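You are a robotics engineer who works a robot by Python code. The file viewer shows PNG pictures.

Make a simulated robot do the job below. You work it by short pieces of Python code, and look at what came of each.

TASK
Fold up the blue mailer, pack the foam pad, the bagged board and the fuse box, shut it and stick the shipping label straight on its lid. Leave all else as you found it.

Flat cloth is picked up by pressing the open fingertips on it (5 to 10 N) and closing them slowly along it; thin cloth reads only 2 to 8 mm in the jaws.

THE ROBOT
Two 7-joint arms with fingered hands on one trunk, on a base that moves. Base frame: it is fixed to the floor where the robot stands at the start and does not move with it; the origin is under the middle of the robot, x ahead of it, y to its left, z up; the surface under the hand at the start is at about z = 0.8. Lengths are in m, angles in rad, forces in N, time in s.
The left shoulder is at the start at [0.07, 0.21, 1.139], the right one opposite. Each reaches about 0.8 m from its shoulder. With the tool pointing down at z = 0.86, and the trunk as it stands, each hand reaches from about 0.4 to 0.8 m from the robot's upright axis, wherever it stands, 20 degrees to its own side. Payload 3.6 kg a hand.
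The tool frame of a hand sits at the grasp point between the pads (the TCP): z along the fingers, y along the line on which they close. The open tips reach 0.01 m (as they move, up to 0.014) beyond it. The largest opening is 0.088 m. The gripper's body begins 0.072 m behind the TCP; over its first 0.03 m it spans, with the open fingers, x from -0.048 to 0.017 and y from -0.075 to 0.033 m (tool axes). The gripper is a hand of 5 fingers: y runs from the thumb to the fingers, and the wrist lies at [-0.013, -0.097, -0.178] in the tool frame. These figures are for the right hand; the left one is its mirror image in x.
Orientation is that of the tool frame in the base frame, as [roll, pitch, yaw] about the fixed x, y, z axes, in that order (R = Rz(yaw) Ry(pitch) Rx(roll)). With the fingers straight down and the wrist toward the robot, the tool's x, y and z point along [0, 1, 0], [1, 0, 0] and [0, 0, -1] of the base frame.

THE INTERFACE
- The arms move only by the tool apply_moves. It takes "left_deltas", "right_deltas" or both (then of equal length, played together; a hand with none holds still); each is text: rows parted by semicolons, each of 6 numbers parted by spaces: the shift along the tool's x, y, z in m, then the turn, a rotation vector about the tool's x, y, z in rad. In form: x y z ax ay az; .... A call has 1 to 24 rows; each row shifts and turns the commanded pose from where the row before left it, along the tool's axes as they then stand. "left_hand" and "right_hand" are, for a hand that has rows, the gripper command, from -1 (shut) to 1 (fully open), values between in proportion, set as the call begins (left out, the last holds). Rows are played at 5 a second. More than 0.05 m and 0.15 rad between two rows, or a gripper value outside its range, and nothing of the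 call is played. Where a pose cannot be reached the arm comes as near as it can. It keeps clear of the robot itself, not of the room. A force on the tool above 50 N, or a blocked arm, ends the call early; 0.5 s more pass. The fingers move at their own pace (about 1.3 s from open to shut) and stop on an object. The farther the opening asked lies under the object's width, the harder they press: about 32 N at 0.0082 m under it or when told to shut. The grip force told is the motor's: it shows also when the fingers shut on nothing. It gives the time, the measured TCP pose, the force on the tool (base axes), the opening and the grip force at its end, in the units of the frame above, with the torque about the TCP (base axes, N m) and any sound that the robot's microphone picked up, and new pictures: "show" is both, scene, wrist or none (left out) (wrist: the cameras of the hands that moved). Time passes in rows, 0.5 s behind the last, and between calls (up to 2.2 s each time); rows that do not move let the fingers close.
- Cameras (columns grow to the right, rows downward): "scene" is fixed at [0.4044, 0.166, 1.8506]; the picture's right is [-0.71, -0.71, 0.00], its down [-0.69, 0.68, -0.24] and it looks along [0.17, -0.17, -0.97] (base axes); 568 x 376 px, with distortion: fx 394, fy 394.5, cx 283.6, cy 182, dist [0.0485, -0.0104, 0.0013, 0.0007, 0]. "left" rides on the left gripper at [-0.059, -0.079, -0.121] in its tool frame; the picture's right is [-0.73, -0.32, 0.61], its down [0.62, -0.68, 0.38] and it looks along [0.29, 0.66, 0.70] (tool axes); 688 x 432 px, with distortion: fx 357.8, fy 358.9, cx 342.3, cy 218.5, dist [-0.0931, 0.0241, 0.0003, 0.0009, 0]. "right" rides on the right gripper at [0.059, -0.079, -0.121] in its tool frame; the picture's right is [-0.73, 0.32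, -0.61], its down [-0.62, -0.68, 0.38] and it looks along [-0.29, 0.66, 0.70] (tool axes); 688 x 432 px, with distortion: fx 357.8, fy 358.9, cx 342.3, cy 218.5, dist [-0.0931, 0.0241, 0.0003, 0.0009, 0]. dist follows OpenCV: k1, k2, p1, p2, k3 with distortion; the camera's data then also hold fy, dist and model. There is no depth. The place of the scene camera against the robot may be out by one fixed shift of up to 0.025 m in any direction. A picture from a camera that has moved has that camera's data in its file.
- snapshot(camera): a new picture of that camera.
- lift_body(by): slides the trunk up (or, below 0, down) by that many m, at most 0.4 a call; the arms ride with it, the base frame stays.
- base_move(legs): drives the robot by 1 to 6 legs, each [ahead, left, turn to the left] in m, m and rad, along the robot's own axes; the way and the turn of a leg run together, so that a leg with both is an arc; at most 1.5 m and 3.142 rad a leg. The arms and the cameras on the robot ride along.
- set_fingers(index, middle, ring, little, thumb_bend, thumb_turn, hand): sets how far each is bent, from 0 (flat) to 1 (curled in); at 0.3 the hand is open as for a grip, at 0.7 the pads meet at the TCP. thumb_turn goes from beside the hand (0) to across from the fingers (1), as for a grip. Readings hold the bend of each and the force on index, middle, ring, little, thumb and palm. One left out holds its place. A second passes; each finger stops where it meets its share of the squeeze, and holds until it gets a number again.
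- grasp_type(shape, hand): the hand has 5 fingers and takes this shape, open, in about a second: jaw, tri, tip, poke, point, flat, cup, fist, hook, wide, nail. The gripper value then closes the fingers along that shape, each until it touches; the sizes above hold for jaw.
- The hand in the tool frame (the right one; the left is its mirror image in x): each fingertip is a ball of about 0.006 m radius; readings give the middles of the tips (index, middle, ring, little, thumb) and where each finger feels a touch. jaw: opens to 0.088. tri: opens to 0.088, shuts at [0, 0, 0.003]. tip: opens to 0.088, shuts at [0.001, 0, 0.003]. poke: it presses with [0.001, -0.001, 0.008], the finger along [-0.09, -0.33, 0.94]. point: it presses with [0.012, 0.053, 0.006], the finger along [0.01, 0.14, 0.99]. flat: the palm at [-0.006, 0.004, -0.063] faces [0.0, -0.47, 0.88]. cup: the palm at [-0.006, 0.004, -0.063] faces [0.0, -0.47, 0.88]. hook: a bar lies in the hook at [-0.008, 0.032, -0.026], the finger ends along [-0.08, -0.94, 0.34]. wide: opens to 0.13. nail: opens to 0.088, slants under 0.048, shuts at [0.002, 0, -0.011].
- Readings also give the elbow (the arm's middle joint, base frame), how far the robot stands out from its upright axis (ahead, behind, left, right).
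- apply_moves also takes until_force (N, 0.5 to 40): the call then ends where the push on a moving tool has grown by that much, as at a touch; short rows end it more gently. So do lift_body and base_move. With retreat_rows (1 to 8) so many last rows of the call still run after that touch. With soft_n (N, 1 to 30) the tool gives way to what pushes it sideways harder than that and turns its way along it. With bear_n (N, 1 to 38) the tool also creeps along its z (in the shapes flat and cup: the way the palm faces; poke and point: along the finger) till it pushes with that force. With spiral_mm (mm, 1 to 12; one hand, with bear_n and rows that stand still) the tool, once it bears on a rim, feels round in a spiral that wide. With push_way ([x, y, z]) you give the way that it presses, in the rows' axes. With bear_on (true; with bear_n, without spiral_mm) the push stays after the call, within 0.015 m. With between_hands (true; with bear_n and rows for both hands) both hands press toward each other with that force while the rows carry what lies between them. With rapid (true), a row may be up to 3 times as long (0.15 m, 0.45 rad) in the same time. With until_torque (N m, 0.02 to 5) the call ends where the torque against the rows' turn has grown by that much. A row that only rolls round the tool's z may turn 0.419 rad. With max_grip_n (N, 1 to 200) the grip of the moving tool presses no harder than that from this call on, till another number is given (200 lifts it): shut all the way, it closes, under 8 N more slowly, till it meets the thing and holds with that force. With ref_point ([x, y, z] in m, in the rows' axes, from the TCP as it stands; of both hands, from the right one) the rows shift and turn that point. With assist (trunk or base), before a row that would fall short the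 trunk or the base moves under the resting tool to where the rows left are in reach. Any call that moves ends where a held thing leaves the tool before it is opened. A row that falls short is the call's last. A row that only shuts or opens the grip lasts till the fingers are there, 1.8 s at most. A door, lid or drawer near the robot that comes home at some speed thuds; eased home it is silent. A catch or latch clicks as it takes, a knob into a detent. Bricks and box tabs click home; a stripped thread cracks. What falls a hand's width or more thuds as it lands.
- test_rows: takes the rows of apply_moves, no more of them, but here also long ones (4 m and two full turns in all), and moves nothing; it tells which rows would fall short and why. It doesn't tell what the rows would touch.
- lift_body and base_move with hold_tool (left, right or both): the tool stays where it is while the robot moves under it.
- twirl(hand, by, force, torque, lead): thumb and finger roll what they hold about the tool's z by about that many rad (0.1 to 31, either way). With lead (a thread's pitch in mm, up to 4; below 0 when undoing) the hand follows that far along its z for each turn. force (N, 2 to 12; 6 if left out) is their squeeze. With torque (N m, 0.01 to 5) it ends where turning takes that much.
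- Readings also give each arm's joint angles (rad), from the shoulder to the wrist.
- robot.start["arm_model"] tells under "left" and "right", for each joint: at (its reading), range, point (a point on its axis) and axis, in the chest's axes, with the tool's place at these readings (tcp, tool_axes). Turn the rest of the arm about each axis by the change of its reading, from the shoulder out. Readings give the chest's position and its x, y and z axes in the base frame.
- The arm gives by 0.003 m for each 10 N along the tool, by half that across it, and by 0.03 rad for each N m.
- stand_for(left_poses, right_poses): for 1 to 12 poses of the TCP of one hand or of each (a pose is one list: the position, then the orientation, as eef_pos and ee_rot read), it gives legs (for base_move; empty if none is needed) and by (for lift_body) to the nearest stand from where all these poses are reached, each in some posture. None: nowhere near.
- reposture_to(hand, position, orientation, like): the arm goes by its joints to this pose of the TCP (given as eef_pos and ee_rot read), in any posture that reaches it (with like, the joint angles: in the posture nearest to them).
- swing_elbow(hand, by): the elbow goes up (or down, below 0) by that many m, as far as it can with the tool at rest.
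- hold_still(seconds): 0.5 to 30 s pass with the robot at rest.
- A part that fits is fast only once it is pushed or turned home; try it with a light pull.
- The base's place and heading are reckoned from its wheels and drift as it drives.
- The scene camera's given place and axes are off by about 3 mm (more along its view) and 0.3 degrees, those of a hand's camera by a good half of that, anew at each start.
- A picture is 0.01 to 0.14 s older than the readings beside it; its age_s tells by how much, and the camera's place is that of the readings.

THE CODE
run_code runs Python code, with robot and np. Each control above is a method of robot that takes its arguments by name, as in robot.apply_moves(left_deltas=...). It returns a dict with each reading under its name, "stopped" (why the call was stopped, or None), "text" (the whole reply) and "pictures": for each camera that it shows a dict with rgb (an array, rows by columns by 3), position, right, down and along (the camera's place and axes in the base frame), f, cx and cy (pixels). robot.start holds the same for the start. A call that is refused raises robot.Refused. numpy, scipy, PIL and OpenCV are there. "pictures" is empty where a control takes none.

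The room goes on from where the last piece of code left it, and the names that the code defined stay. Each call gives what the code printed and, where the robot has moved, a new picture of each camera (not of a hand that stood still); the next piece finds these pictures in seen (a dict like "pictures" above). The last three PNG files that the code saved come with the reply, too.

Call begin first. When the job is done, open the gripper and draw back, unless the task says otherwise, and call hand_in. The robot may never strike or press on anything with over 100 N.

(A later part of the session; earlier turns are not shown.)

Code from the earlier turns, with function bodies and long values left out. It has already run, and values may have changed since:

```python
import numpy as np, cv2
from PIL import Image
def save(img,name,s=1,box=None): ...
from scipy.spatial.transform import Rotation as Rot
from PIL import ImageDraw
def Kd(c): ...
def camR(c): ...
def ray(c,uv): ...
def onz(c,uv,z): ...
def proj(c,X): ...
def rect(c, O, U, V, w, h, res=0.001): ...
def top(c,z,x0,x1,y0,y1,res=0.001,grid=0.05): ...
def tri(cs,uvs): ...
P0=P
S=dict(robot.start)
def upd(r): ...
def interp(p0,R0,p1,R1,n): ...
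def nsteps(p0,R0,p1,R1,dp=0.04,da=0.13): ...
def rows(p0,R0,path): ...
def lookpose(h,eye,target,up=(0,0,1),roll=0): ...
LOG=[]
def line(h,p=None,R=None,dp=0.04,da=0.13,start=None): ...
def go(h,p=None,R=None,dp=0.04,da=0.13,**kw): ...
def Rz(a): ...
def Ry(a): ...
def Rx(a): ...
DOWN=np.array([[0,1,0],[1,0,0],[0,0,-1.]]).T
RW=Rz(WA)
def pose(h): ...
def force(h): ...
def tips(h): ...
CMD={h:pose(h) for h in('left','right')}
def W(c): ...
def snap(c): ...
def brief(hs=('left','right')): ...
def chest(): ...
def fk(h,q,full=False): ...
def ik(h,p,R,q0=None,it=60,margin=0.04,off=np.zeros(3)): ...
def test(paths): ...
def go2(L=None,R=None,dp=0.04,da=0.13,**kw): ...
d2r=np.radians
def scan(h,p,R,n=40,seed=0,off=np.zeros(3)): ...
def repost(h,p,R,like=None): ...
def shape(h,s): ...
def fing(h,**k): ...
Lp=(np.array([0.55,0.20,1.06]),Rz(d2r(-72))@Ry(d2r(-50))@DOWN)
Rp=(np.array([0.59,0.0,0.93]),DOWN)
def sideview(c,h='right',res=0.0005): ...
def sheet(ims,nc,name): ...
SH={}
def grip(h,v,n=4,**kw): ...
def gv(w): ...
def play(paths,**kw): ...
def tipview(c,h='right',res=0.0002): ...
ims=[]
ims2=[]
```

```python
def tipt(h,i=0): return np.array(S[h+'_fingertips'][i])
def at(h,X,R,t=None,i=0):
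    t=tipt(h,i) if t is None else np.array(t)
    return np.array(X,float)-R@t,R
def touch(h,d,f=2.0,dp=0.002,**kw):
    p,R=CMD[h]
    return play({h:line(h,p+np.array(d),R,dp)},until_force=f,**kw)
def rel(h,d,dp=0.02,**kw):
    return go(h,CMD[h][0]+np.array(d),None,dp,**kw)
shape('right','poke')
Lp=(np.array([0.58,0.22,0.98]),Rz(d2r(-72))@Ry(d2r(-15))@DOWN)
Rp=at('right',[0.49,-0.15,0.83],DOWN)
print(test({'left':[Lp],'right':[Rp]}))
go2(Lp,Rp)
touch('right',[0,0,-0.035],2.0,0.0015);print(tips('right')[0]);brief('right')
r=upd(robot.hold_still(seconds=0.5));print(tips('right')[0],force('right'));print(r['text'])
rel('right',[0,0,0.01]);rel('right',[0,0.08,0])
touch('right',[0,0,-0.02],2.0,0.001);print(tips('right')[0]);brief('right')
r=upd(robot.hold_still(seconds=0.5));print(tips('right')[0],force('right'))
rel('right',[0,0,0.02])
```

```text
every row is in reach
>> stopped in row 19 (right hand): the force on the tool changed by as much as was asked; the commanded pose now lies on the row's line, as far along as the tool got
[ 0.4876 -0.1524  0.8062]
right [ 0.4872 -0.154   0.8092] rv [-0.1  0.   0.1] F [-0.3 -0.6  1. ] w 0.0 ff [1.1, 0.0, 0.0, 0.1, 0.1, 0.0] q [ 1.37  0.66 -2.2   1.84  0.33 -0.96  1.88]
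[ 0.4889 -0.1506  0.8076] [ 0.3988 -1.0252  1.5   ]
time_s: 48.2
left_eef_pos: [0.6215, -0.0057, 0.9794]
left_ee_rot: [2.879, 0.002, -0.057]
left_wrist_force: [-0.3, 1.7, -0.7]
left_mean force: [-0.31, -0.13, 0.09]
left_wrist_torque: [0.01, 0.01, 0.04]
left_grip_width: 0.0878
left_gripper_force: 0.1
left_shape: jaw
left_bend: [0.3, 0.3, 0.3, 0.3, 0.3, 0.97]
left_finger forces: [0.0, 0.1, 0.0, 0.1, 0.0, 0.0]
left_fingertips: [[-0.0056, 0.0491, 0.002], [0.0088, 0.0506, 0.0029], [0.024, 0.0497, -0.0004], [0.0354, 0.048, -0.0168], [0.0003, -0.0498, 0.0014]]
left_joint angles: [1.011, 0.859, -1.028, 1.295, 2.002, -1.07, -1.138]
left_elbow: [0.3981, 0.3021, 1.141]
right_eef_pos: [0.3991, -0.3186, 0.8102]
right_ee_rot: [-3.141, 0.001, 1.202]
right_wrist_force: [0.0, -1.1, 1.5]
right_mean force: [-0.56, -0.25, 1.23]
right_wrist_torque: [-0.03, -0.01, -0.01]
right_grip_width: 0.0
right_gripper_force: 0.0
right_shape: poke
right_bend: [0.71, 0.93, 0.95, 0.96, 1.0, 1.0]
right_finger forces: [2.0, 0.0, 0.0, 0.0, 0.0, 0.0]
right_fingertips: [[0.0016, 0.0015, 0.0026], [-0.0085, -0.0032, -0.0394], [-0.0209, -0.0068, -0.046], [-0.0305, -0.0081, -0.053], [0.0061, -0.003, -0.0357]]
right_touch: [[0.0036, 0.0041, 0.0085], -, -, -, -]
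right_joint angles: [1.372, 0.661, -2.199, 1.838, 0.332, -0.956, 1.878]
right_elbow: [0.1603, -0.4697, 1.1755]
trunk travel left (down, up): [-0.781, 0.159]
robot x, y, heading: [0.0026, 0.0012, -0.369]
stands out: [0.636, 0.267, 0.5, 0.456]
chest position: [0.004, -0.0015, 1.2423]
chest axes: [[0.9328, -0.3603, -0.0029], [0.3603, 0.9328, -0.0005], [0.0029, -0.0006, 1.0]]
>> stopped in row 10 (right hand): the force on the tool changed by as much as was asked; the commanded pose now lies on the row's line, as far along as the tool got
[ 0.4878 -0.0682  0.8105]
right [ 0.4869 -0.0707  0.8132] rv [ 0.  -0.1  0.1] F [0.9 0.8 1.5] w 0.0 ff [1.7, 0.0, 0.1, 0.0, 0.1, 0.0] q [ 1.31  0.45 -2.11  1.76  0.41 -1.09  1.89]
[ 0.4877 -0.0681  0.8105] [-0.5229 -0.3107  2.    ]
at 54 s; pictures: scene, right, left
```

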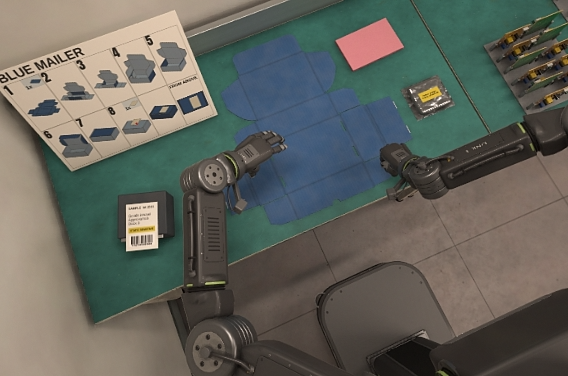

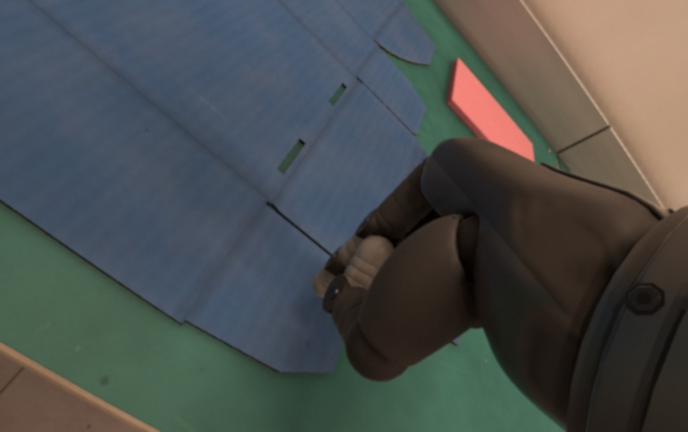

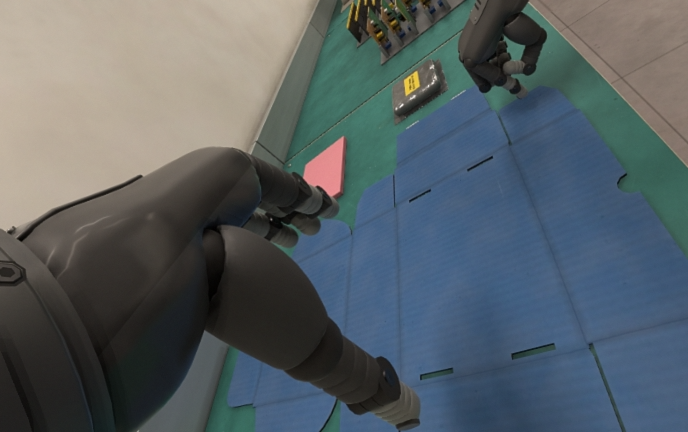

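```python
ZT=0.801;ZB=0.8035
def sync(*hs):
    for h in hs or('left','right'): CMD[h]=pose(h)
def press(h,f=6,n=5,**kw):
    return play({h:[CMD[h]]*n},bear_n=f,bear_on=True,**kw)
sync()
Lp=(np.array([0.625,0.13,0.83]),Rz(d2r(-85))@DOWN)
print(ik('left',*Lp),test({'left':[Lp]}))
go2(Lp)
touch('left',[0,0,-0.03],2.5,0.002)
press('left',7);brief('left');print(tips('left'))
shape('right','nail');grip('right',gv(0.044));sync('right')
Rn=Ry(d2r(-8))@DOWN
Rp=at('right',[0.435,0.0,0.825],Rn,i=4)
print(ik('right',*Rp),test({'right':[Rp]}))
go2(R=Rp);brief();print(tips('right'))
```

```text
(array([ 1.1528,  0.0554, -1.1672,  0.0749,  1.858 , -1.2033, -1.7387]), np.float64(0.007590476564519669)) left hand would fall short: row 1 (row 1: the arm is stretched; short by 0.009 m and 0.017 rad; the last pose is in reach with the trunk moved by -0.05 m; with assist the robot looks for a place from which the rows are in reach)
>> left hand out of reach, approached as far as the arm can: row 5 (row 5: the arm is stretched; short by 0.008 m and 0.017 rad)
ERR left [-0.0027  0.0025  0.0041] 0.020211566588633538
>> left hand out of reach, approached as far as the arm can: row 10 (row 10: the arm is stretched; short by 0.003 m and 0.0 rad)
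>> left hand out of reach, approached as far as the arm can: row 2 (row 2: the arm is stretched; short by 0.0 m and 0.0 rad)
left [0.6186 0.1327 0.8197] rv [ -0.2  -0.7 -84.2] F [-0.4 -1.  -0.1] w 0.0878 ff [0.0, 0.0, 0.1, 0.0, 0.0, 0.0] q [ 1.09  0.12 -1.06  0.22  1.75 -1.17 -1.68]
[[0.618  0.0833 0.8182]
 [0.6324 0.0832 0.8174]
 [0.6475 0.0857 0.8207]
 [0.6585 0.0887 0.8372]
 [0.6139 0.1823 0.8178]]
(array([ 1.2279,  0.2591, -2.0859,  1.7522,  0.2699, -1.322 ,  2.0196]), np.float64(1.6130852118313314e-06)) every row is in reach
left [0.6186 0.133  0.8197] rv [ -0.3  -0.8 -84.2] F [-0.4 -0.1 -0.7] w 0.0878 ff [0.0, 0.1, 0.1, 0.0, 0.1, 0.0] q [ 1.11  0.1  -1.09  0.16  1.79 -1.18 -1.71]
right [ 0.463  -0.0004  0.8202] rv [ 0.  -8.1  0. ] F [0.3 0.6 0.9] w 0.0433 ff [0.0, 0.1, 0.0, 0.0, 0.1, 0.1] q [ 1.23  0.26 -2.08  1.76  0.27 -1.33  2.02]
[[ 0.4895  0.0002  0.8337]
 [ 0.4543 -0.0089  0.8588]
 [ 0.4506 -0.0218  0.8656]
 [ 0.4483 -0.0313  0.8712]
 [ 0.434  -0.0003  0.8274]]
at 64 s; pictures: scene, right, left
```

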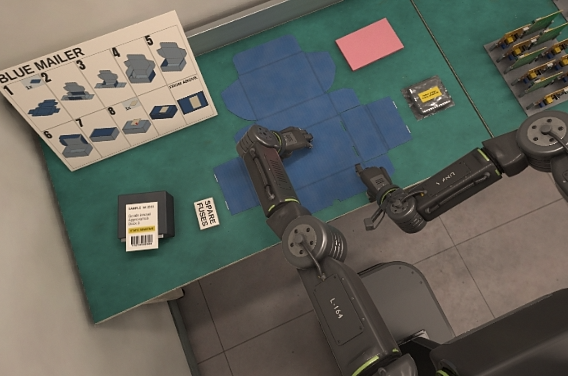

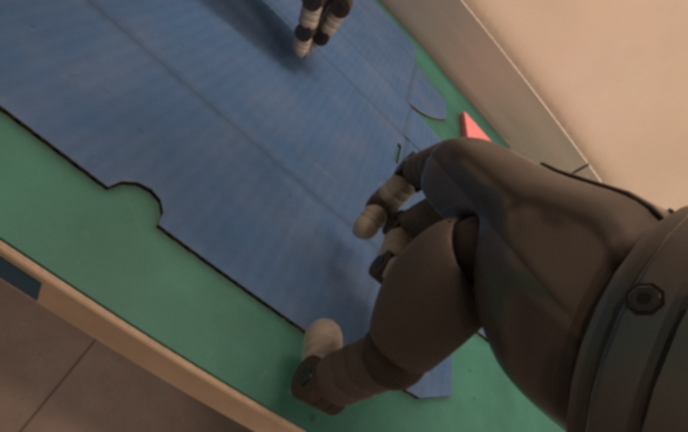

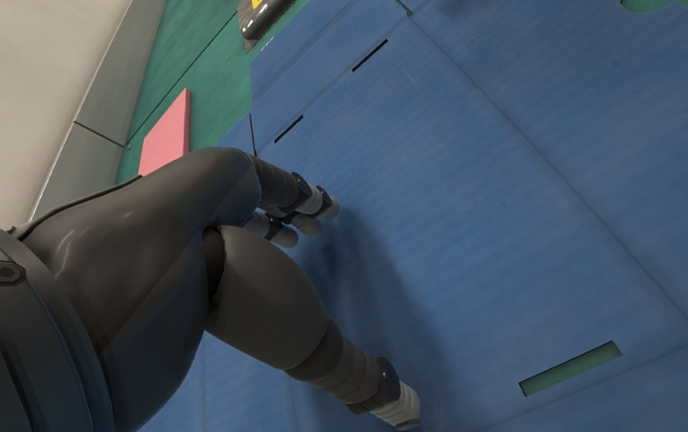

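```python
sync()
go2((CMD['left'][0]+[-0.03,0,0.05],None),(CMD['right'][0]+[0.02,-0.05,0.05],None))
r=upd(robot.base_move(legs=[[0.05,0.08,0.0]],hold_tool='both'));print(r['stopped'],S['robot x, y, heading'])
r=upd(robot.lift_body(by=-0.06,hold_tool='both'));print(r['stopped'],chest()[0])
sync();brief()
def ok(paths):
    for i in range(1):
        t=test({h:(v if len(v)<=24 else [v[int(round(j))] for j in np.linspace(0,len(v)-1,24)]) for h,v in paths.items()})
    if 'every row is in reach' not in t: raise Exception(t)
_go2=go2
def go2(L=None,R=None,dp=0.04,da=0.13,check=True,**kw):
    tg={}
    if L is not None: tg['left']=L
    if R is not None: tg['right']=R
    tg={h:(CMD[h][0] if v[0] is None else np.array(v[0],float),CMD[h][1] if v[1] is None else v[1]) for h,v in tg.items()}
    n=max(nsteps(*CMD[h],*v,dp,da) for h,v in tg.items())
    paths={h:interp(*CMD[h],*v,n) for h,v in tg.items()}
    if check: ok(paths)
    r=play(paths,**kw)
    for h in tg:
        e=pose(h)[0]-tg[h][0];ea=Rot.from_matrix(pose(h)[1].T@tg[h][1]).magnitude()
        if np.linalg.norm(e)>0.004 or ea>0.03: print('ERR',h,e,ea)
    return r
def go(h,p=None,R=None,dp=0.04,da=0.13,**kw):
    return go2(dp=dp,da=da,**{('L' if h=='left' else 'R'):(p,R)},**kw)
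```

```text
None [0.0756, 0.061, -0.369]
None [0.0539 0.0803 1.1872]
left [0.5877 0.1334 0.8719] rv [ -0.2  -0.7 -84.2] F [-0.1  0.2  0.1] w 0.0878 ff [0.0, 0.1, 0.0, 0.0, 0.1, 0.0] q [ 1.06  0.54 -1.21  1.43  1.56 -1.07 -0.77]
right [ 0.4847 -0.0504  0.8706] rv [ 0.2 -8.   0.1] F [-1.5  0.3 -0.3] w 0.0433 ff [0.0, 0.1, 0.0, 0.0, 0.0, 0.0] q [ 1.51  0.78 -2.13  2.32  0.3  -1.35  1.91]
at 70 s; pictures: scene, right, left
```

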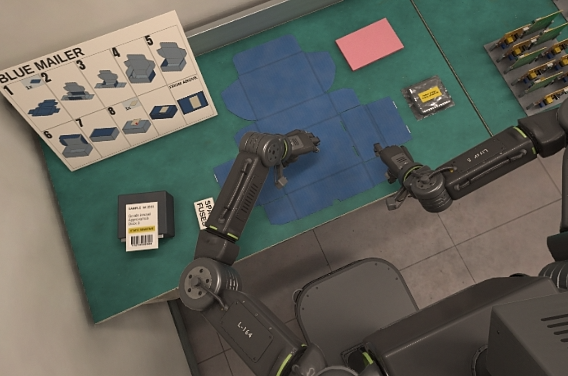

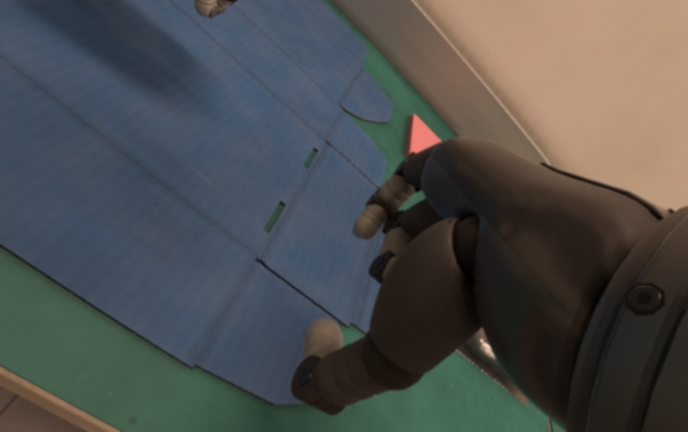

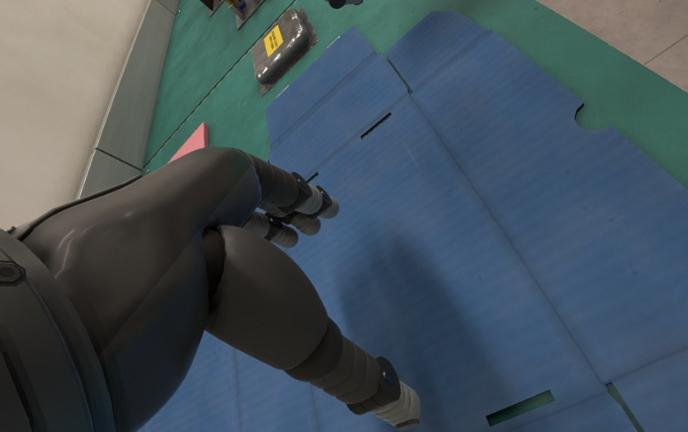

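```python
go('left',[0.625,0.13,0.825],Rz(d2r(-80))@DOWN)
touch('left',[0,0,-0.03],2.5,0.002)
press('left',7);brief('left');print(tips('left'))
for yaw in(0,15,30,45):
    Rn=Rz(d2r(yaw))@Ry(d2r(-6))@DOWN
    Rp=at('right',[0.435,-0.01,0.81],Rn,i=4)
    print(yaw,ik('right',*Rp),test({'right':[Rp]}))
top(snap('right'),ZB,0.4,0.7,-0.15,0.2,0.0004,0.01).save('a.png')
```

```text
>> stopped in row 9 (left hand): the force on the tool changed by as much as was asked; the commanded pose now lies on the row's line, as far along as the tool got
left [0.6241 0.13   0.8116] rv [ -0.3  -0.7 -80.2] F [0.  1.  7.3] w 0.0876 ff [0.1, 6.9, 0.0, 0.0, 0.0, 0.0] q [ 1.    0.39 -1.2   1.1   1.56 -1.   -0.93]
[[0.627  0.0807 0.8101]
 [0.6414 0.0816 0.8093]
 [0.6562 0.0851 0.8127]
 [0.6671 0.0889 0.8291]
 [0.616  0.1791 0.8096]]
0 (array([ 1.3632,  0.5733, -2.1919,  2.159 ,  0.2165, -1.3737,  2.0534]), np.float64(4.480980002830087e-05)) every row is in reach
15 (array([ 1.3804,  0.6466, -2.2094,  2.1666,  0.1222, -1.1514,  1.8604]), np.float64(5.41435282896909e-07)) every row is in reach
30 (array([ 1.435 ,  0.6873, -2.2609,  2.1501,  0.0683, -0.9006,  1.7057]), np.float64(7.484690615987235e-06)) every row is in reach
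45 (array([ 1.4971,  0.7023, -2.3162,  2.1113,  0.0433, -0.6398,  1.5573]), np.float64(2.9953835196248865e-06)) every row is in reach
at 74 s; pictures: scene, left, a.png
```

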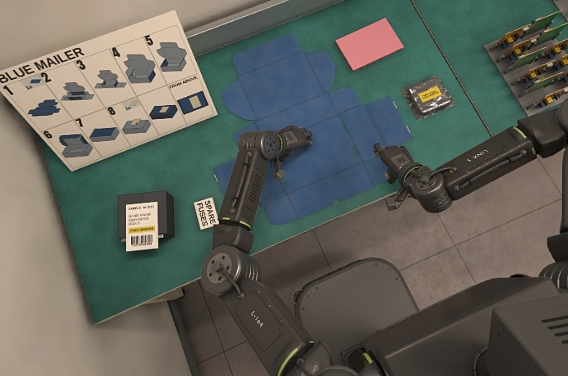

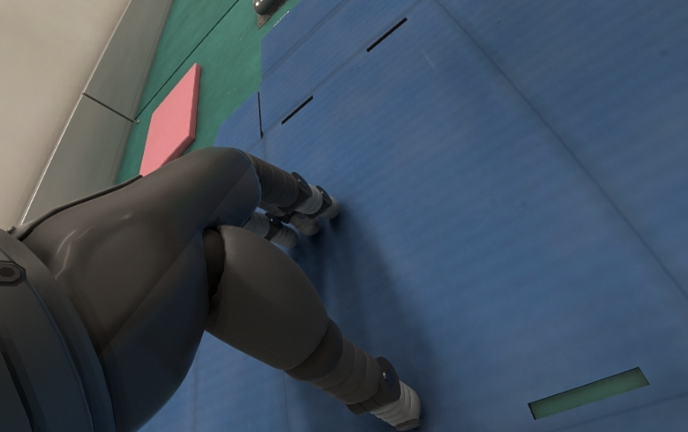

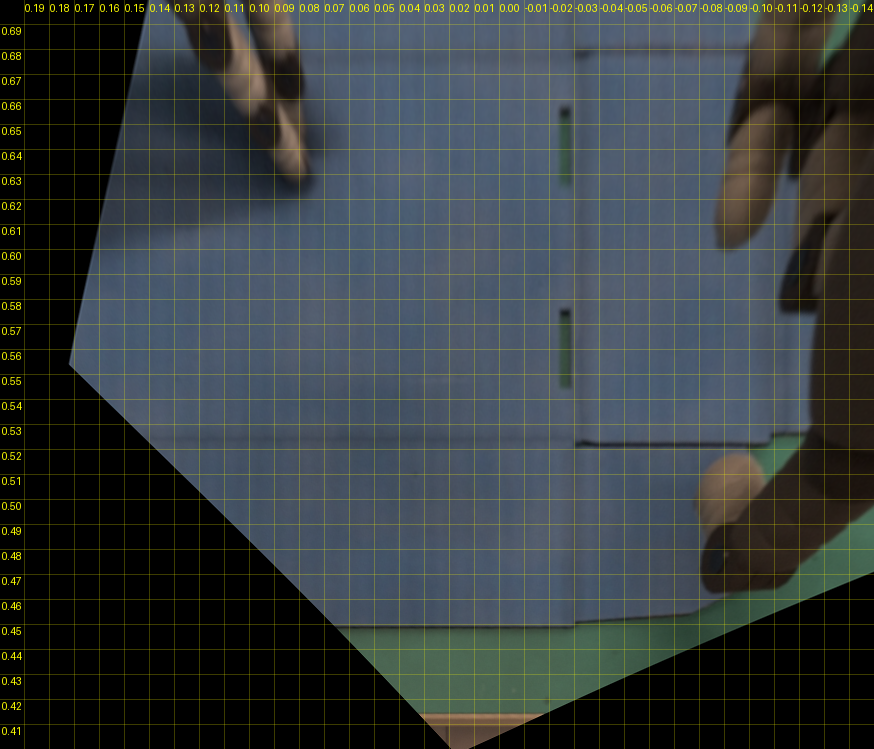

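```python
def rot_about(p,R,c,Rw): return c+Rw@(p-c),Rw@R
p,R=pose('left');CMD['left']=(p,R)
p1,R1=rot_about(p,R,tips('left')[1],Rot.from_rotvec(R[:,0]*d2r(-1.3)).as_matrix())
print((p1+R1@tipt('left',4))-tips('left')[4])
play({'left':[(p1,R1)]*5},bear_n=8,bear_on=True);brief('left')
Rn=Rz(d2r(12))@Ry(d2r(-6))@DOWN
go2(R=at('right',[0.436,-0.005,0.82],Rn,i=4))
touch('right',[0,0,-0.02],1.5,0.001);print(tips('right')[[0,4]],S.get('right_touch'));brief()
```

```text
[ 0.     -0.     -0.0023]
left [0.6244 0.1301 0.8112] rv [ -0.9  -1.8 -80.1] F [-0.7  2.   6.1] w 0.0823 ff [0.0, 5.4, 0.1, 0.0, 1.1, 0.0] q [ 0.99  0.39 -1.18  1.11  1.57 -0.99 -0.95]
>> stopped in row 15 (right hand): the force on the tool changed by as much as was asked; the commanded pose now lies on the row's line, as far along as the tool got
[[ 0.4888  0.0085  0.8114]
 [ 0.4325 -0.0038  0.8071]] [None, None, None, None, [-0.0026, -0.0257, -0.0042]]
left [0.6251 0.1304 0.8115] rv [ -0.8  -1.6 -80.1] F [-0.5  1.1  8.5] w 0.0802 ff [0.0, 5.0, 0.0, 0.0, 3.2, 0.0] q [ 1.    0.39 -1.19  1.11  1.57 -1.   -0.95]
right [0.4625 0.0023 0.7989] rv [ 0.5 -5.9 12.1] F [-0.7 -0.3  1.7] w 0.0433 ff [0.1, 0.1, 0.0, 0.0, 1.1, 0.0] q [ 1.35  0.61 -2.18  2.16  0.14 -1.22  1.88]
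at 81 s; pictures: scene, right, left
```

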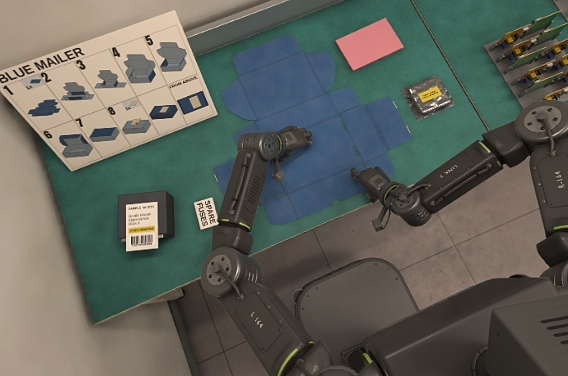

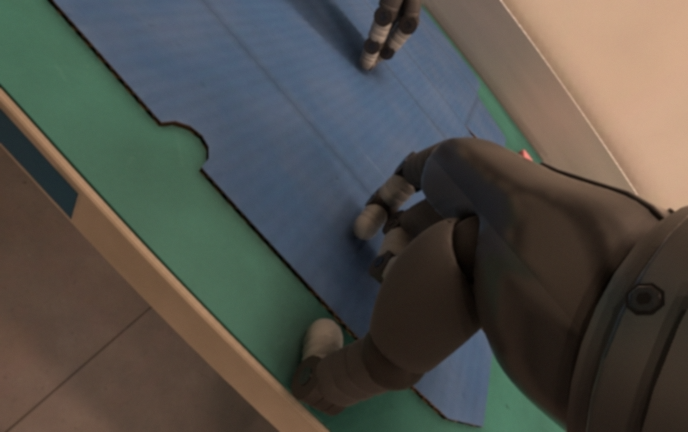

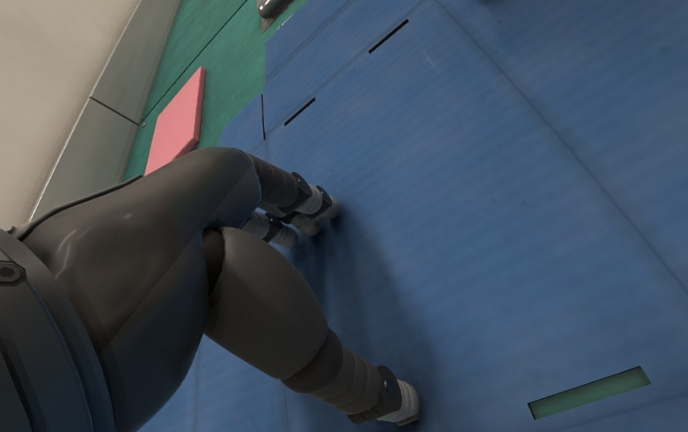

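```python
def crop(c,X,half=80,s=4):
    u,v=proj(c,X)[0]
    return Image.fromarray(c['rgb']).crop((int(u-half),int(v-half),int(u+half),int(v+half))).resize((2*half*s,2*half*s),Image.LANCZOS)
ims=[]
for k in range(6):
    p,R=CMD['right']
    r=play({'right':[(p+[0.0015,0,0],R),(p+[0.003,0,0],R)]})
    print(k,tips('right')[4],force('right').round(1),S['right_finger forces'],S.get('right_touch'))
    ims.append(crop(snap('right'),tips('right')[4],60,4))
    if abs(force('right')[0])>4: break
sheet(ims,3,'a.png');brief()
```

```text
0 [ 0.4372 -0.004   0.8069] [-0.5 -0.2  0.6] [0.0, 0.1, 0.0, 0.0, 1.4, 0.0] [None, None, None, None, [-0.0016, -0.0267, -0.0031]]
1 [ 0.4405 -0.004   0.8065] [-1.  -0.5  1.9] [0.0, 0.0, 0.0, 0.1, 2.0, 0.0] [None, None, None, None, [-0.0019, -0.0256, -0.004]]
2 [ 0.4431 -0.0032  0.8078] [-0.3  0.7  2. ] [0.1, 0.1, 0.0, 0.0, 1.2, 0.1] [None, None, None, None, [-0.0019, -0.0239, -0.0048]]
3 [ 0.4449 -0.0021  0.8068] [-3.8  0.2  2.4] [0.0, 0.0, 0.1, 0.0, 4.2, 0.0] [None, None, None, None, [-0.0025, -0.0249, -0.0051]]
4 [ 0.4479 -0.0053  0.8071] [-6.4 -0.9  1.6] [0.0, 0.0, 0.0, 0.0, 6.8, 0.0] [None, None, None, None, [-0.0024, -0.0267, -0.0052]]
left [0.6258 0.1296 0.8106] rv [ -0.7  -1.6 -79.9] F [ 1.7 -0.1  6.8] w 0.0799 ff [0.0, 3.9, 0.1, 0.0, 4.0, 0.0] q [ 1.    0.39 -1.19  1.1   1.57 -1.   -0.94]
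right [0.4774 0.0016 0.7995] rv [ 0.4 -5.8 12.2] F [-6.4 -0.9  1.6] w 0.0447 ff [0.0, 0.0, 0.0, 0.0, 6.8, 0.0] q [ 1.36  0.62 -2.16  2.12  0.18 -1.18  1.86]
at 90 s; pictures: scene, right, a.png
```

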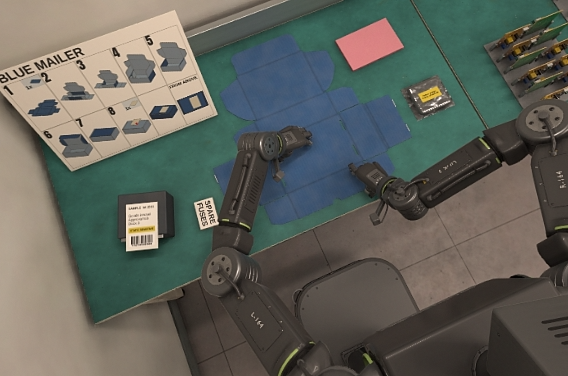

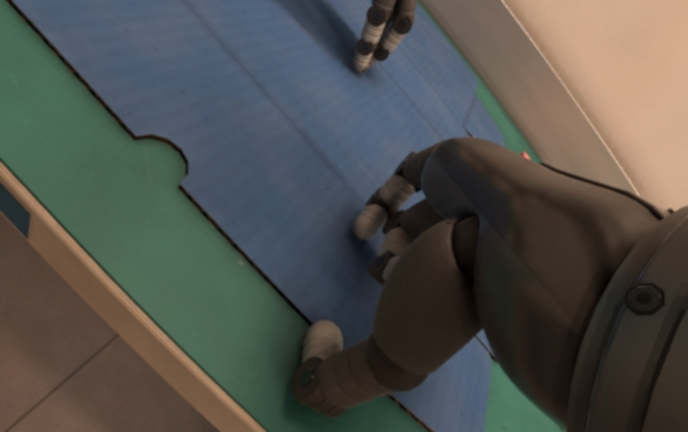

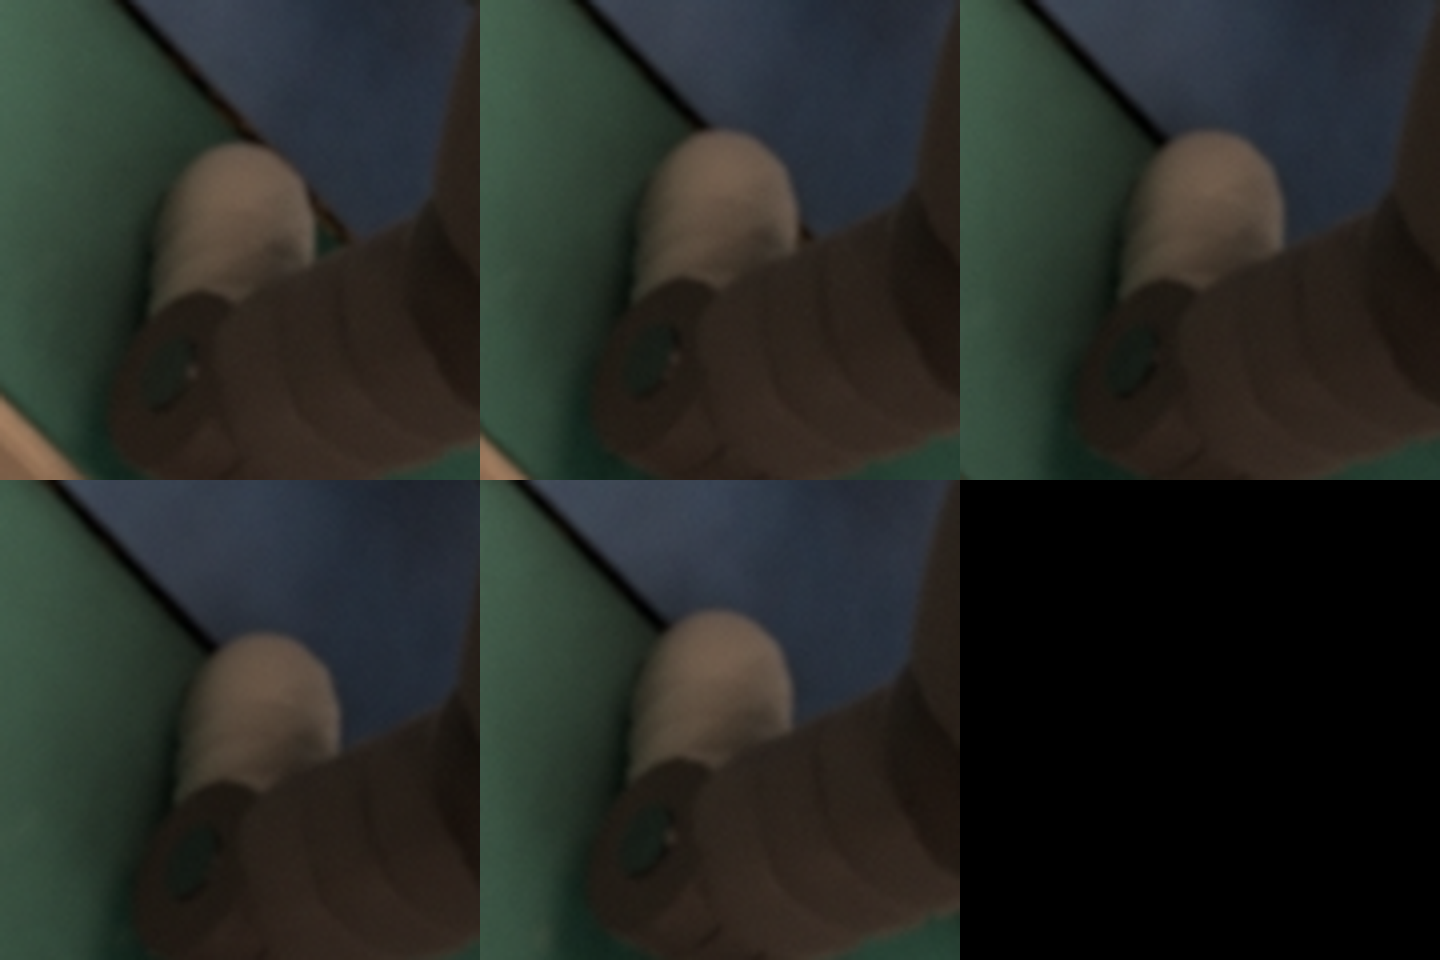

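```python
ims=[]
for k in range(6):
    p,R=CMD['right']
    r=play({'right':[(p+[0.0001,0,0.001],R),(p+[0.0002,0,0.002],R)]})
    print(k,tips('right')[4],force('right').round(1),S['right_finger forces'],S.get('right_touch'))
    ims.append(crop(snap('right'),tips('right')[4],120,2))
    if abs(force('right')[0])>9: break
sheet(ims,3,'a.png');brief()
```

```text
0 [ 0.4495 -0.0044  0.8081] [-5.  -2.1 -0.5] [0.1, 0.1, 0.0, 0.0, 5.5, 0.0] [None, None, None, None, [-0.0029, -0.0248, -0.0049]]
1 [ 0.4492 -0.0031  0.8088] [-4.  -0.7 -1.4] [0.0, 0.0, 0.1, 0.0, 3.9, 0.1] [None, None, None, None, [-0.0026, -0.0243, -0.0051]]
2 [ 0.4485 -0.0038  0.8098] [-3.1 -0.6  0.1] [0.0, 0.1, 0.1, 0.1, 3.9, 0.0] [None, None, None, None, [-0.0019, -0.0259, -0.0047]]
3 [ 0.4498 -0.0025  0.8135] [-1.8 -0.7 -0.2] [0.0, 0.0, 0.1, 0.1, 2.4, 0.0] [None, None, None, None, [-0.0023, -0.0245, -0.004]]
4 [ 0.4518 -0.0031  0.8167] [ 0.5 -0.5 -0.1] [0.1, 0.0, 0.1, 0.0, 0.0, 0.0] [None, None, None, None, [-0.0023, -0.0245, -0.004]]
5 [ 0.451  -0.0022  0.8186] [-0.7 -0.2 -0.2] [0.0, 0.0, 0.0, 0.1, 0.0, 0.1] [None, None, None, None, [-0.0023, -0.0245, -0.004]]
left [0.6255 0.1298 0.8106] rv [ -0.7  -1.4 -80.1] F [ 1.4 -0.8  8.1] w 0.0788 ff [0.0, 1.0, 0.0, 0.0, 7.3, 0.1] q [ 1.    0.39 -1.19  1.11  1.57 -1.   -0.94]
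right [0.481  0.0028 0.8102] rv [ 0.5 -6.  12.1] F [-0.7 -0.2 -0.2] w 0.0441 ff [0.0, 0.0, 0.0, 0.1, 0.0, 0.1] q [ 1.39  0.62 -2.15  2.14  0.2  -1.19  1.84]
at 100 s; pictures: scene, right, a.png
```

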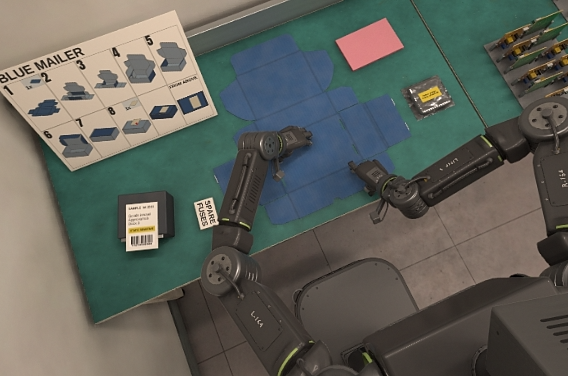

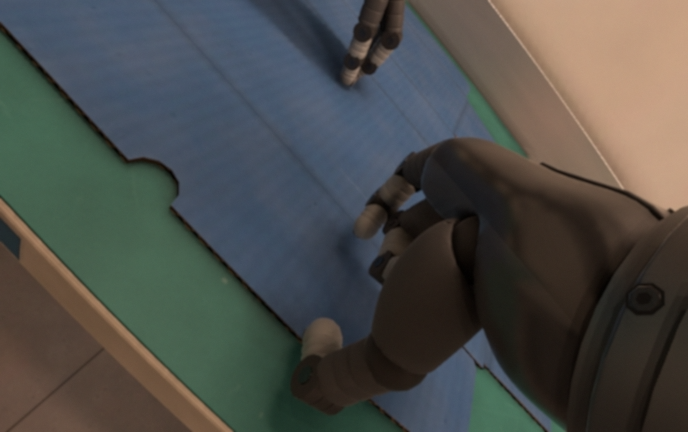

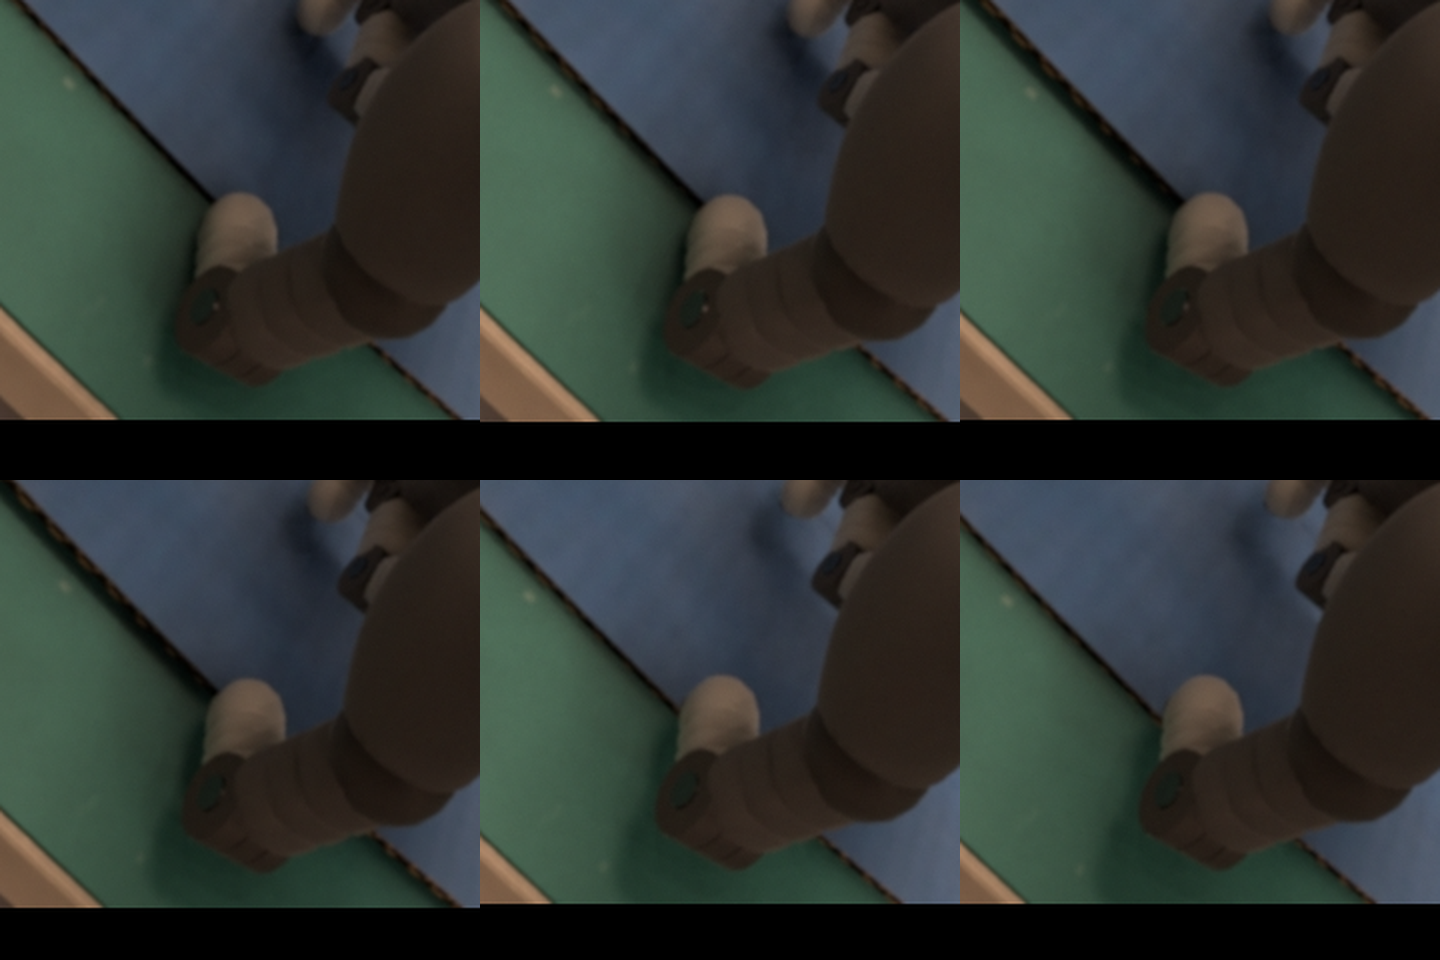

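```python
print(S['left_fingertips'],S['left_bend'],S.get('left_touch'))
rel('right',[-0.012,0,0.03])
# model of the blank, in its own frame (a ahead, b left), origin at the floor's middle
HX,HY,HW=0.077,0.116,0.075
BOX=dict(c=np.array([0.603,0.082]),a=0.0)
def bw(P):
    P=np.array(P,float);R=Rz(BOX['a'])
    return P@R.T+np.r_[BOX['c'],ZB]
def wb(X):
    return (np.array(X,float)-np.r_[BOX['c'],ZB])@Rz(BOX['a'])
def panels(f=0,b=0,efl=0,efr=0,ebl=0,ebr=0,sl=0,sr=0,il=0,ir=0,lid=0,wl=0,wr=0,tk=0):
    out={}
    def T(o,e1,e2): return np.array(o,float),np.array(e1,float),np.array(e2,float)
    def poly(o,e1,e2,pts): return np.array([o+e1*u+e2*v for u,v in pts])
    X,Y,Z=np.eye(3)
    out['base']=np.array([[-HX,-HY,0],[HX,-HY,0],[HX,HY,0],[-HX,HY,0]])
    for i,(sx,sy) in enumerate([(1,1),(1,-1),(-1,1),(-1,-1)]):
        out['slot%d'%i]=np.array([[sx*0.0245,sy*0.107,0],[sx*0.0565,sy*0.107,0],[sx*0.0565,sy*0.112,0],[sx*0.0245,sy*0.112,0]])
    for nm,s,ang,el,er in(('front',-1,f,efl,efr),('back',1,b,ebl,ebr)):
        t=d2r(ang);o=X*s*HX;d=X*s*np.cos(t)+Z*np.sin(t);n=-X*s*np.sin(t)+Z*np.cos(t)
        out[nm]=poly(o,d,Y,[(0,-.1125),(HW,-.1125),(HW,.1125),(0,.1125)])
        for e,sy,ea in(('l',1,el),('r',-1,er)):
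            u=Y*sy*np.cos(d2r(ea))+n*np.sin(d2r(ea))
            out[nm+'ear'+e]=poly(o+Y*sy*.1125,d,u,[(0.002,0),(0.073,0),(0.070,0.048),(0.058,0.072),(0.003,0.072)])
        if s==1:
            o2=o+d*HW;t2=t+d2r(lid);d2=X*np.cos(t2)+Z*np.sin(t2);n2=-X*np.sin(t2)+Z*np.cos(t2)
            out['lid']=poly(o2,d2,Y,[(0,-.1045),(.15,-.1045),(.15,.1045),(0,.1045)])
            for e,sy,ea in(('l',1,wl),('r',-1,wr)):
                u=Y*sy*np.cos(d2r(ea))+n2*np.sin(d2r(ea))
                out['wing'+e]=poly(o2+Y*sy*.1045,d2,u,[(0.002,0),(0.142,0),(0.119,0.066),(0.066,0.066),(0.025,0.038),(0.008,0.018)])
            t3=t2+d2r(tk);d3=X*np.cos(t3)+Z*np.sin(t3)
            out['tuck']=poly(o2+d2*.15,d3,Y,[(0,-.1),(.052,-.1),(.065,-.094),(.07,-.08),(.07,.08),(.065,.094),(.052,.1),(0,.1)])
    for e,sy,a1,a2 in(('l',1,sl,il),('r',-1,sr,ir)):
        dd=lambda t:Y*sy*np.cos(d2r(t))+Z*np.sin(d2r(t))
        o=Y*sy*HY;out['side'+e]=poly(o,dd(a1),X,[(0,-.078),(HW,-.078),(HW,.078),(0,.078)])
        o=o+dd(a1)*HW+dd(a1+a2/2)*0.007
        out['inner'+e]=poly(o,dd(a1+a2),X,[(0,-.074),(.073,-.071),(.073,.071),(0,.074)])
    return {k:bw(v) for k,v in out.items()}
ANG={}
SOFF=np.array([0.002,-0.005,0])
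def scn(c=None):
    c=dict(W(c) if c is not None else snap('scene'));c['position']=c['position']+SOFF;return c
def overlay(c,s=2,box=None,col=(255,255,0,170),**k):
    im=Image.fromarray(c['rgb']);box=box or(0,0,im.width,im.height)
    im=im.crop(box);im=im.resize((int(im.width*s),int(im.height*s)),Image.LANCZOS);d=ImageDraw.Draw(im,'RGBA')
    for nm,P in panels(**{**ANG,**k}).items():
        Q=np.concatenate([np.linspace(P[i],P[(i+1)%len(P)],8) for i in range(len(P))])
        uv=(proj(c,Q)-box[:2]+0.5)*s
        for a,b in zip(uv[:-1],uv[1:]):
            if np.isfinite(a).all() and np.isfinite(b).all(): d.line([tuple(a),tuple(b)],fill=col)
    return im
def flatfit(c,guess=None):
    # fit the flat blank's outline to a picture by blue/green contrast
    from scipy.optimize import minimize
    rgb=c['rgb'].astype(float);m=cv2.GaussianBlur(np.clip((rgb[...,2]-rgb[...,1])/(rgb.sum(-1)+30)*25,-1,1),(0,0),0.8).astype(np.float32)
    old=dict(BOX)
    def cost(v):
        BOX['c']=v[:2]/1000;BOX['a']=d2r(v[2]/4);im=np.zeros((m.shape[0]*4,m.shape[1]*4),np.uint8)
        for nm,P in panels(**ANG).items():
            uv=proj(c,P)
            if np.isfinite(uv).all(): cv2.fillPoly(im,[np.round(((uv+0.5)*4-0.5)*16).astype(np.int32)],255,cv2.LINE_8,4)
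        return -(cv2.resize(im,m.shape[::-1],interpolation=cv2.INTER_AREA)/255.*m).sum()
    x0=np.r_[old['c']*1000,np.degrees(old['a'])*4]
    r=minimize(cost,x0,method='Nelder-Mead',options=dict(initial_simplex=np.r_[[x0],x0+np.eye(3)*5],xatol=0.2,fatol=1))
    cost(r.x);return BOX['c'],np.degrees(BOX['a'])
print(flatfit(scn(P0['scene'])))
c=scn();print(flatfit(c))
overlay(c,4,(190,20,430,240)).save('a.png');overlay(snap('right'),2).save('b.png')
```

```text
[[-0.0056, 0.0491, 0.002], [0.0093, 0.05, 0.0031], [0.024, 0.0497, -0.0004], [0.0354, 0.048, -0.0168], [-0.0015, -0.0468, 0.0012]] [0.3, 0.3, 0.3, 0.3, 0.38, 0.97] [None, [0.0053, 0.052, 0.0095], None, None, [-0.0042, -0.0517, 0.0072]]
(array([0.6005, 0.0839]), np.float64(-0.1830008155912597))
(array([0.6047, 0.0829]), np.float64(1.0074147519852679))
at 106 s; pictures: scene, right, a.png, b.png
```

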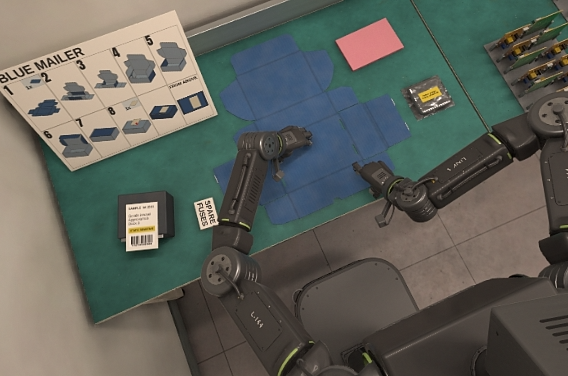

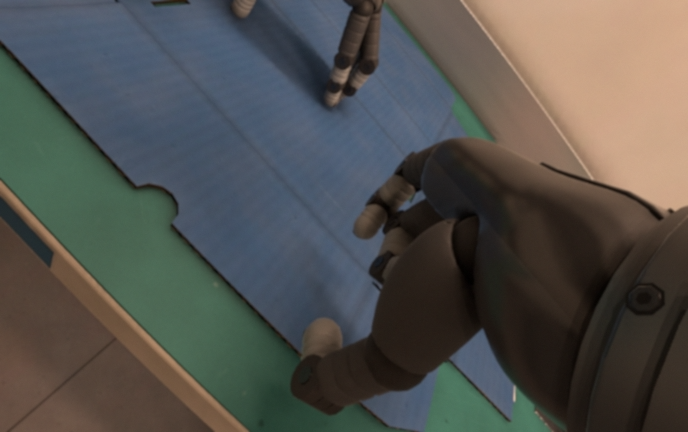

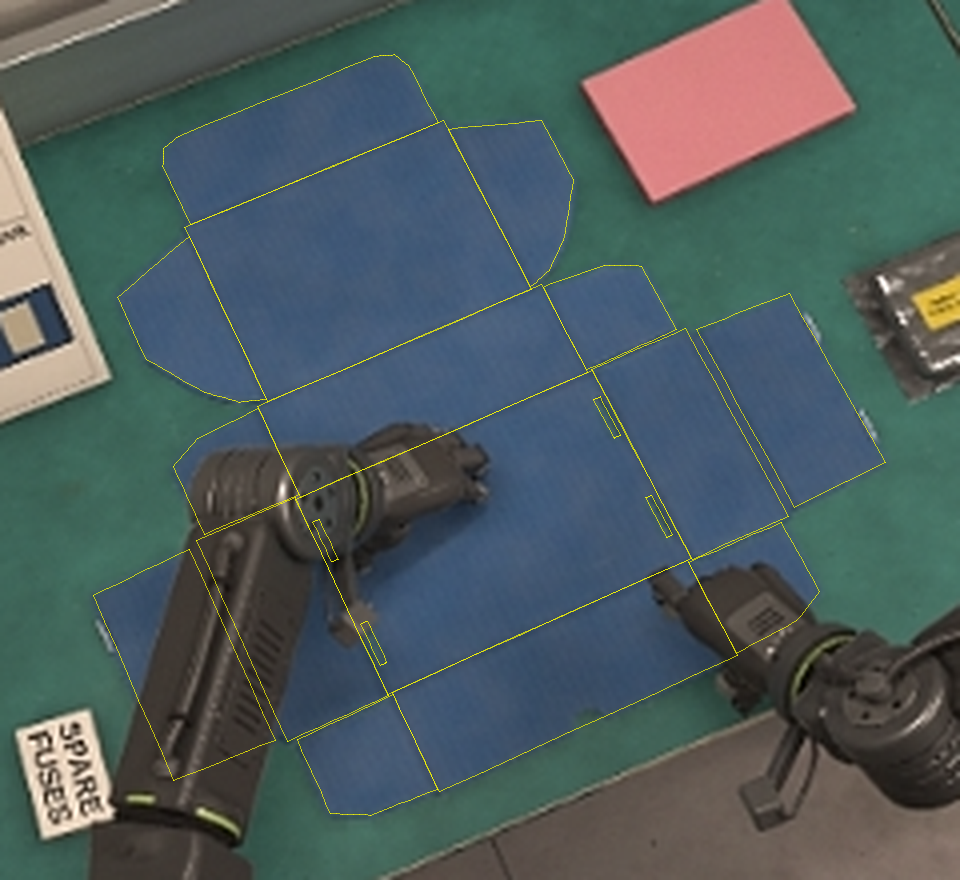

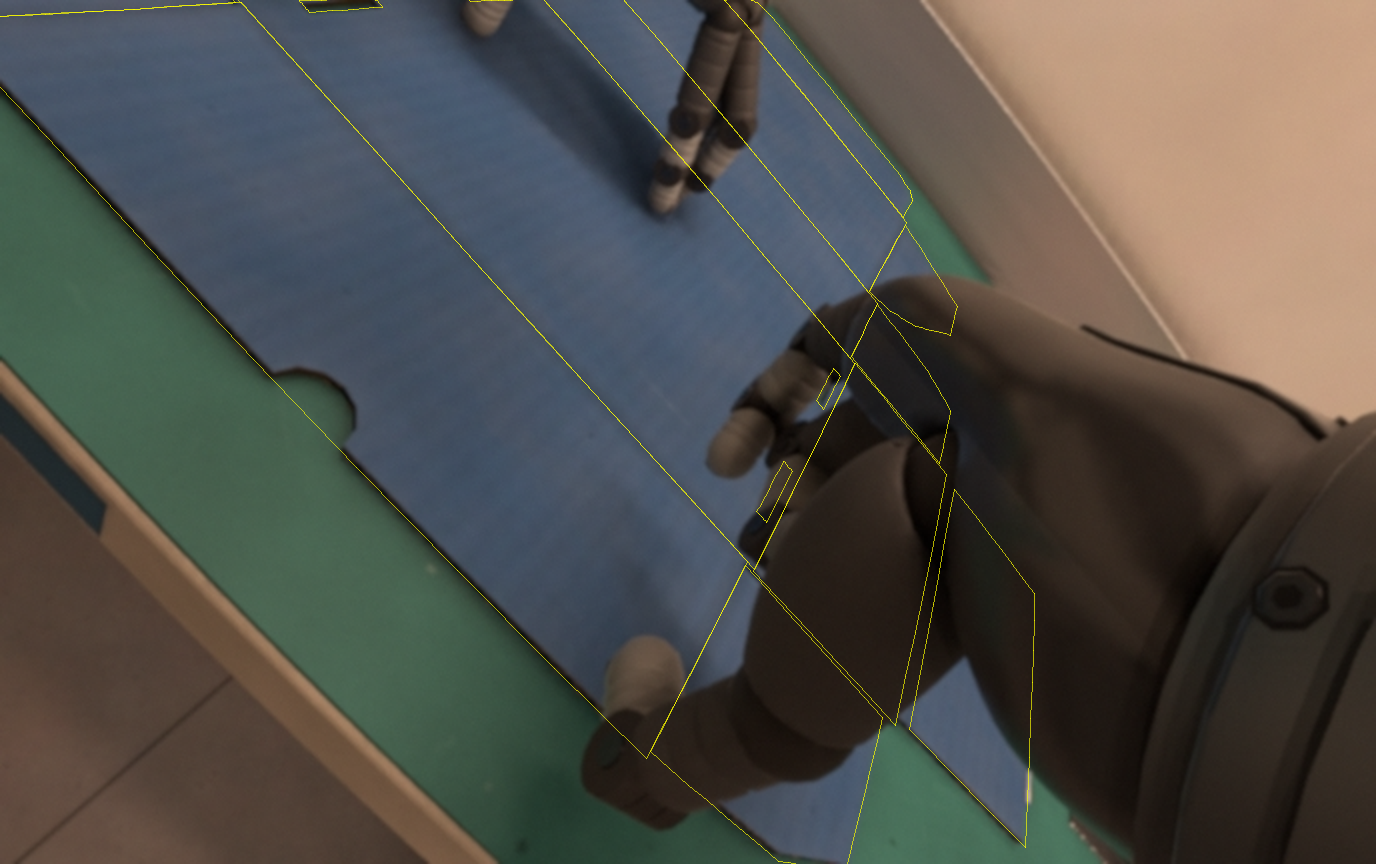

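```python
sync();rel('left',[0,0,0.012]);shape('left','jaw');sync()
Rh=Rz(d2r(-80))@Ry(d2r(3))@DOWN
go2(L=at('left',[0.645,0.045,0.818],Rh,i=1))
touch('left',[0,0,-0.02],2.5,0.002)
press('left',14);brief('left');print(tips('left'))
Rn=Rz(d2r(15))@Ry(d2r(-6))@DOWN
go2(R=at('right',bw([-0.152-0.016,-0.055,0.012]),Rn,i=4))
touch('right',[0,0,-0.02],1.5,0.001);sync('right');print(tips('right')[4])
touch('right',[0.025,0,0],4.5,0.001);print(tips('right')[4]);brief()
```

```text
>> stopped in row 6 (left hand): the force on the tool changed by as much as was asked; the commanded pose now lies on the row's line, as far along as the tool got
left [0.6272 0.0929 0.814 ] rv [  1.2   1.4 -79.9] F [ 0.3  3.7 13.6] w 0.0824 ff [0.0, 13.4, 0.1, 0.1, 0.0, 0.0] q [ 1.04  0.28 -1.22  1.04  1.49 -1.02 -0.85]
[[0.6303 0.0437 0.8105]
 [0.6451 0.0454 0.8094]
 [0.6595 0.0482 0.8129]
 [0.6705 0.0514 0.8294]
 [0.6179 0.1423 0.8147]]
>> stopped in row 11 (right hand): the force on the tool changed by as much as was asked; the commanded pose now lies on the row's line, as far along as the tool got
[0.4379 0.025  0.8066]
>> stopped in row 16 (right hand): the force on the tool changed by as much as was asked; the commanded pose now lies on the row's line, as far along as the tool got
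[0.4491 0.0238 0.806 ]
left [0.6268 0.0925 0.8143] rv [  1.2   1.3 -79.8] F [-0.2  1.7 13.9] w 0.0831 ff [0.0, 14.4, 0.0, 0.0, 0.0, 0.1] q [ 1.04  0.28 -1.22  1.04  1.49 -1.02 -0.85]
right [0.4788 0.0312 0.7988] rv [ 1.  -6.2 14.9] F [-4.4 -0.8 -0.3] w 0.0441 ff [0.0, 0.1, 0.0, 0.0, 6.1, 0.0] q [ 1.36  0.54 -2.14  2.09  0.2  -1.18  1.84]
at 121 s; pictures: scene, right, left
```

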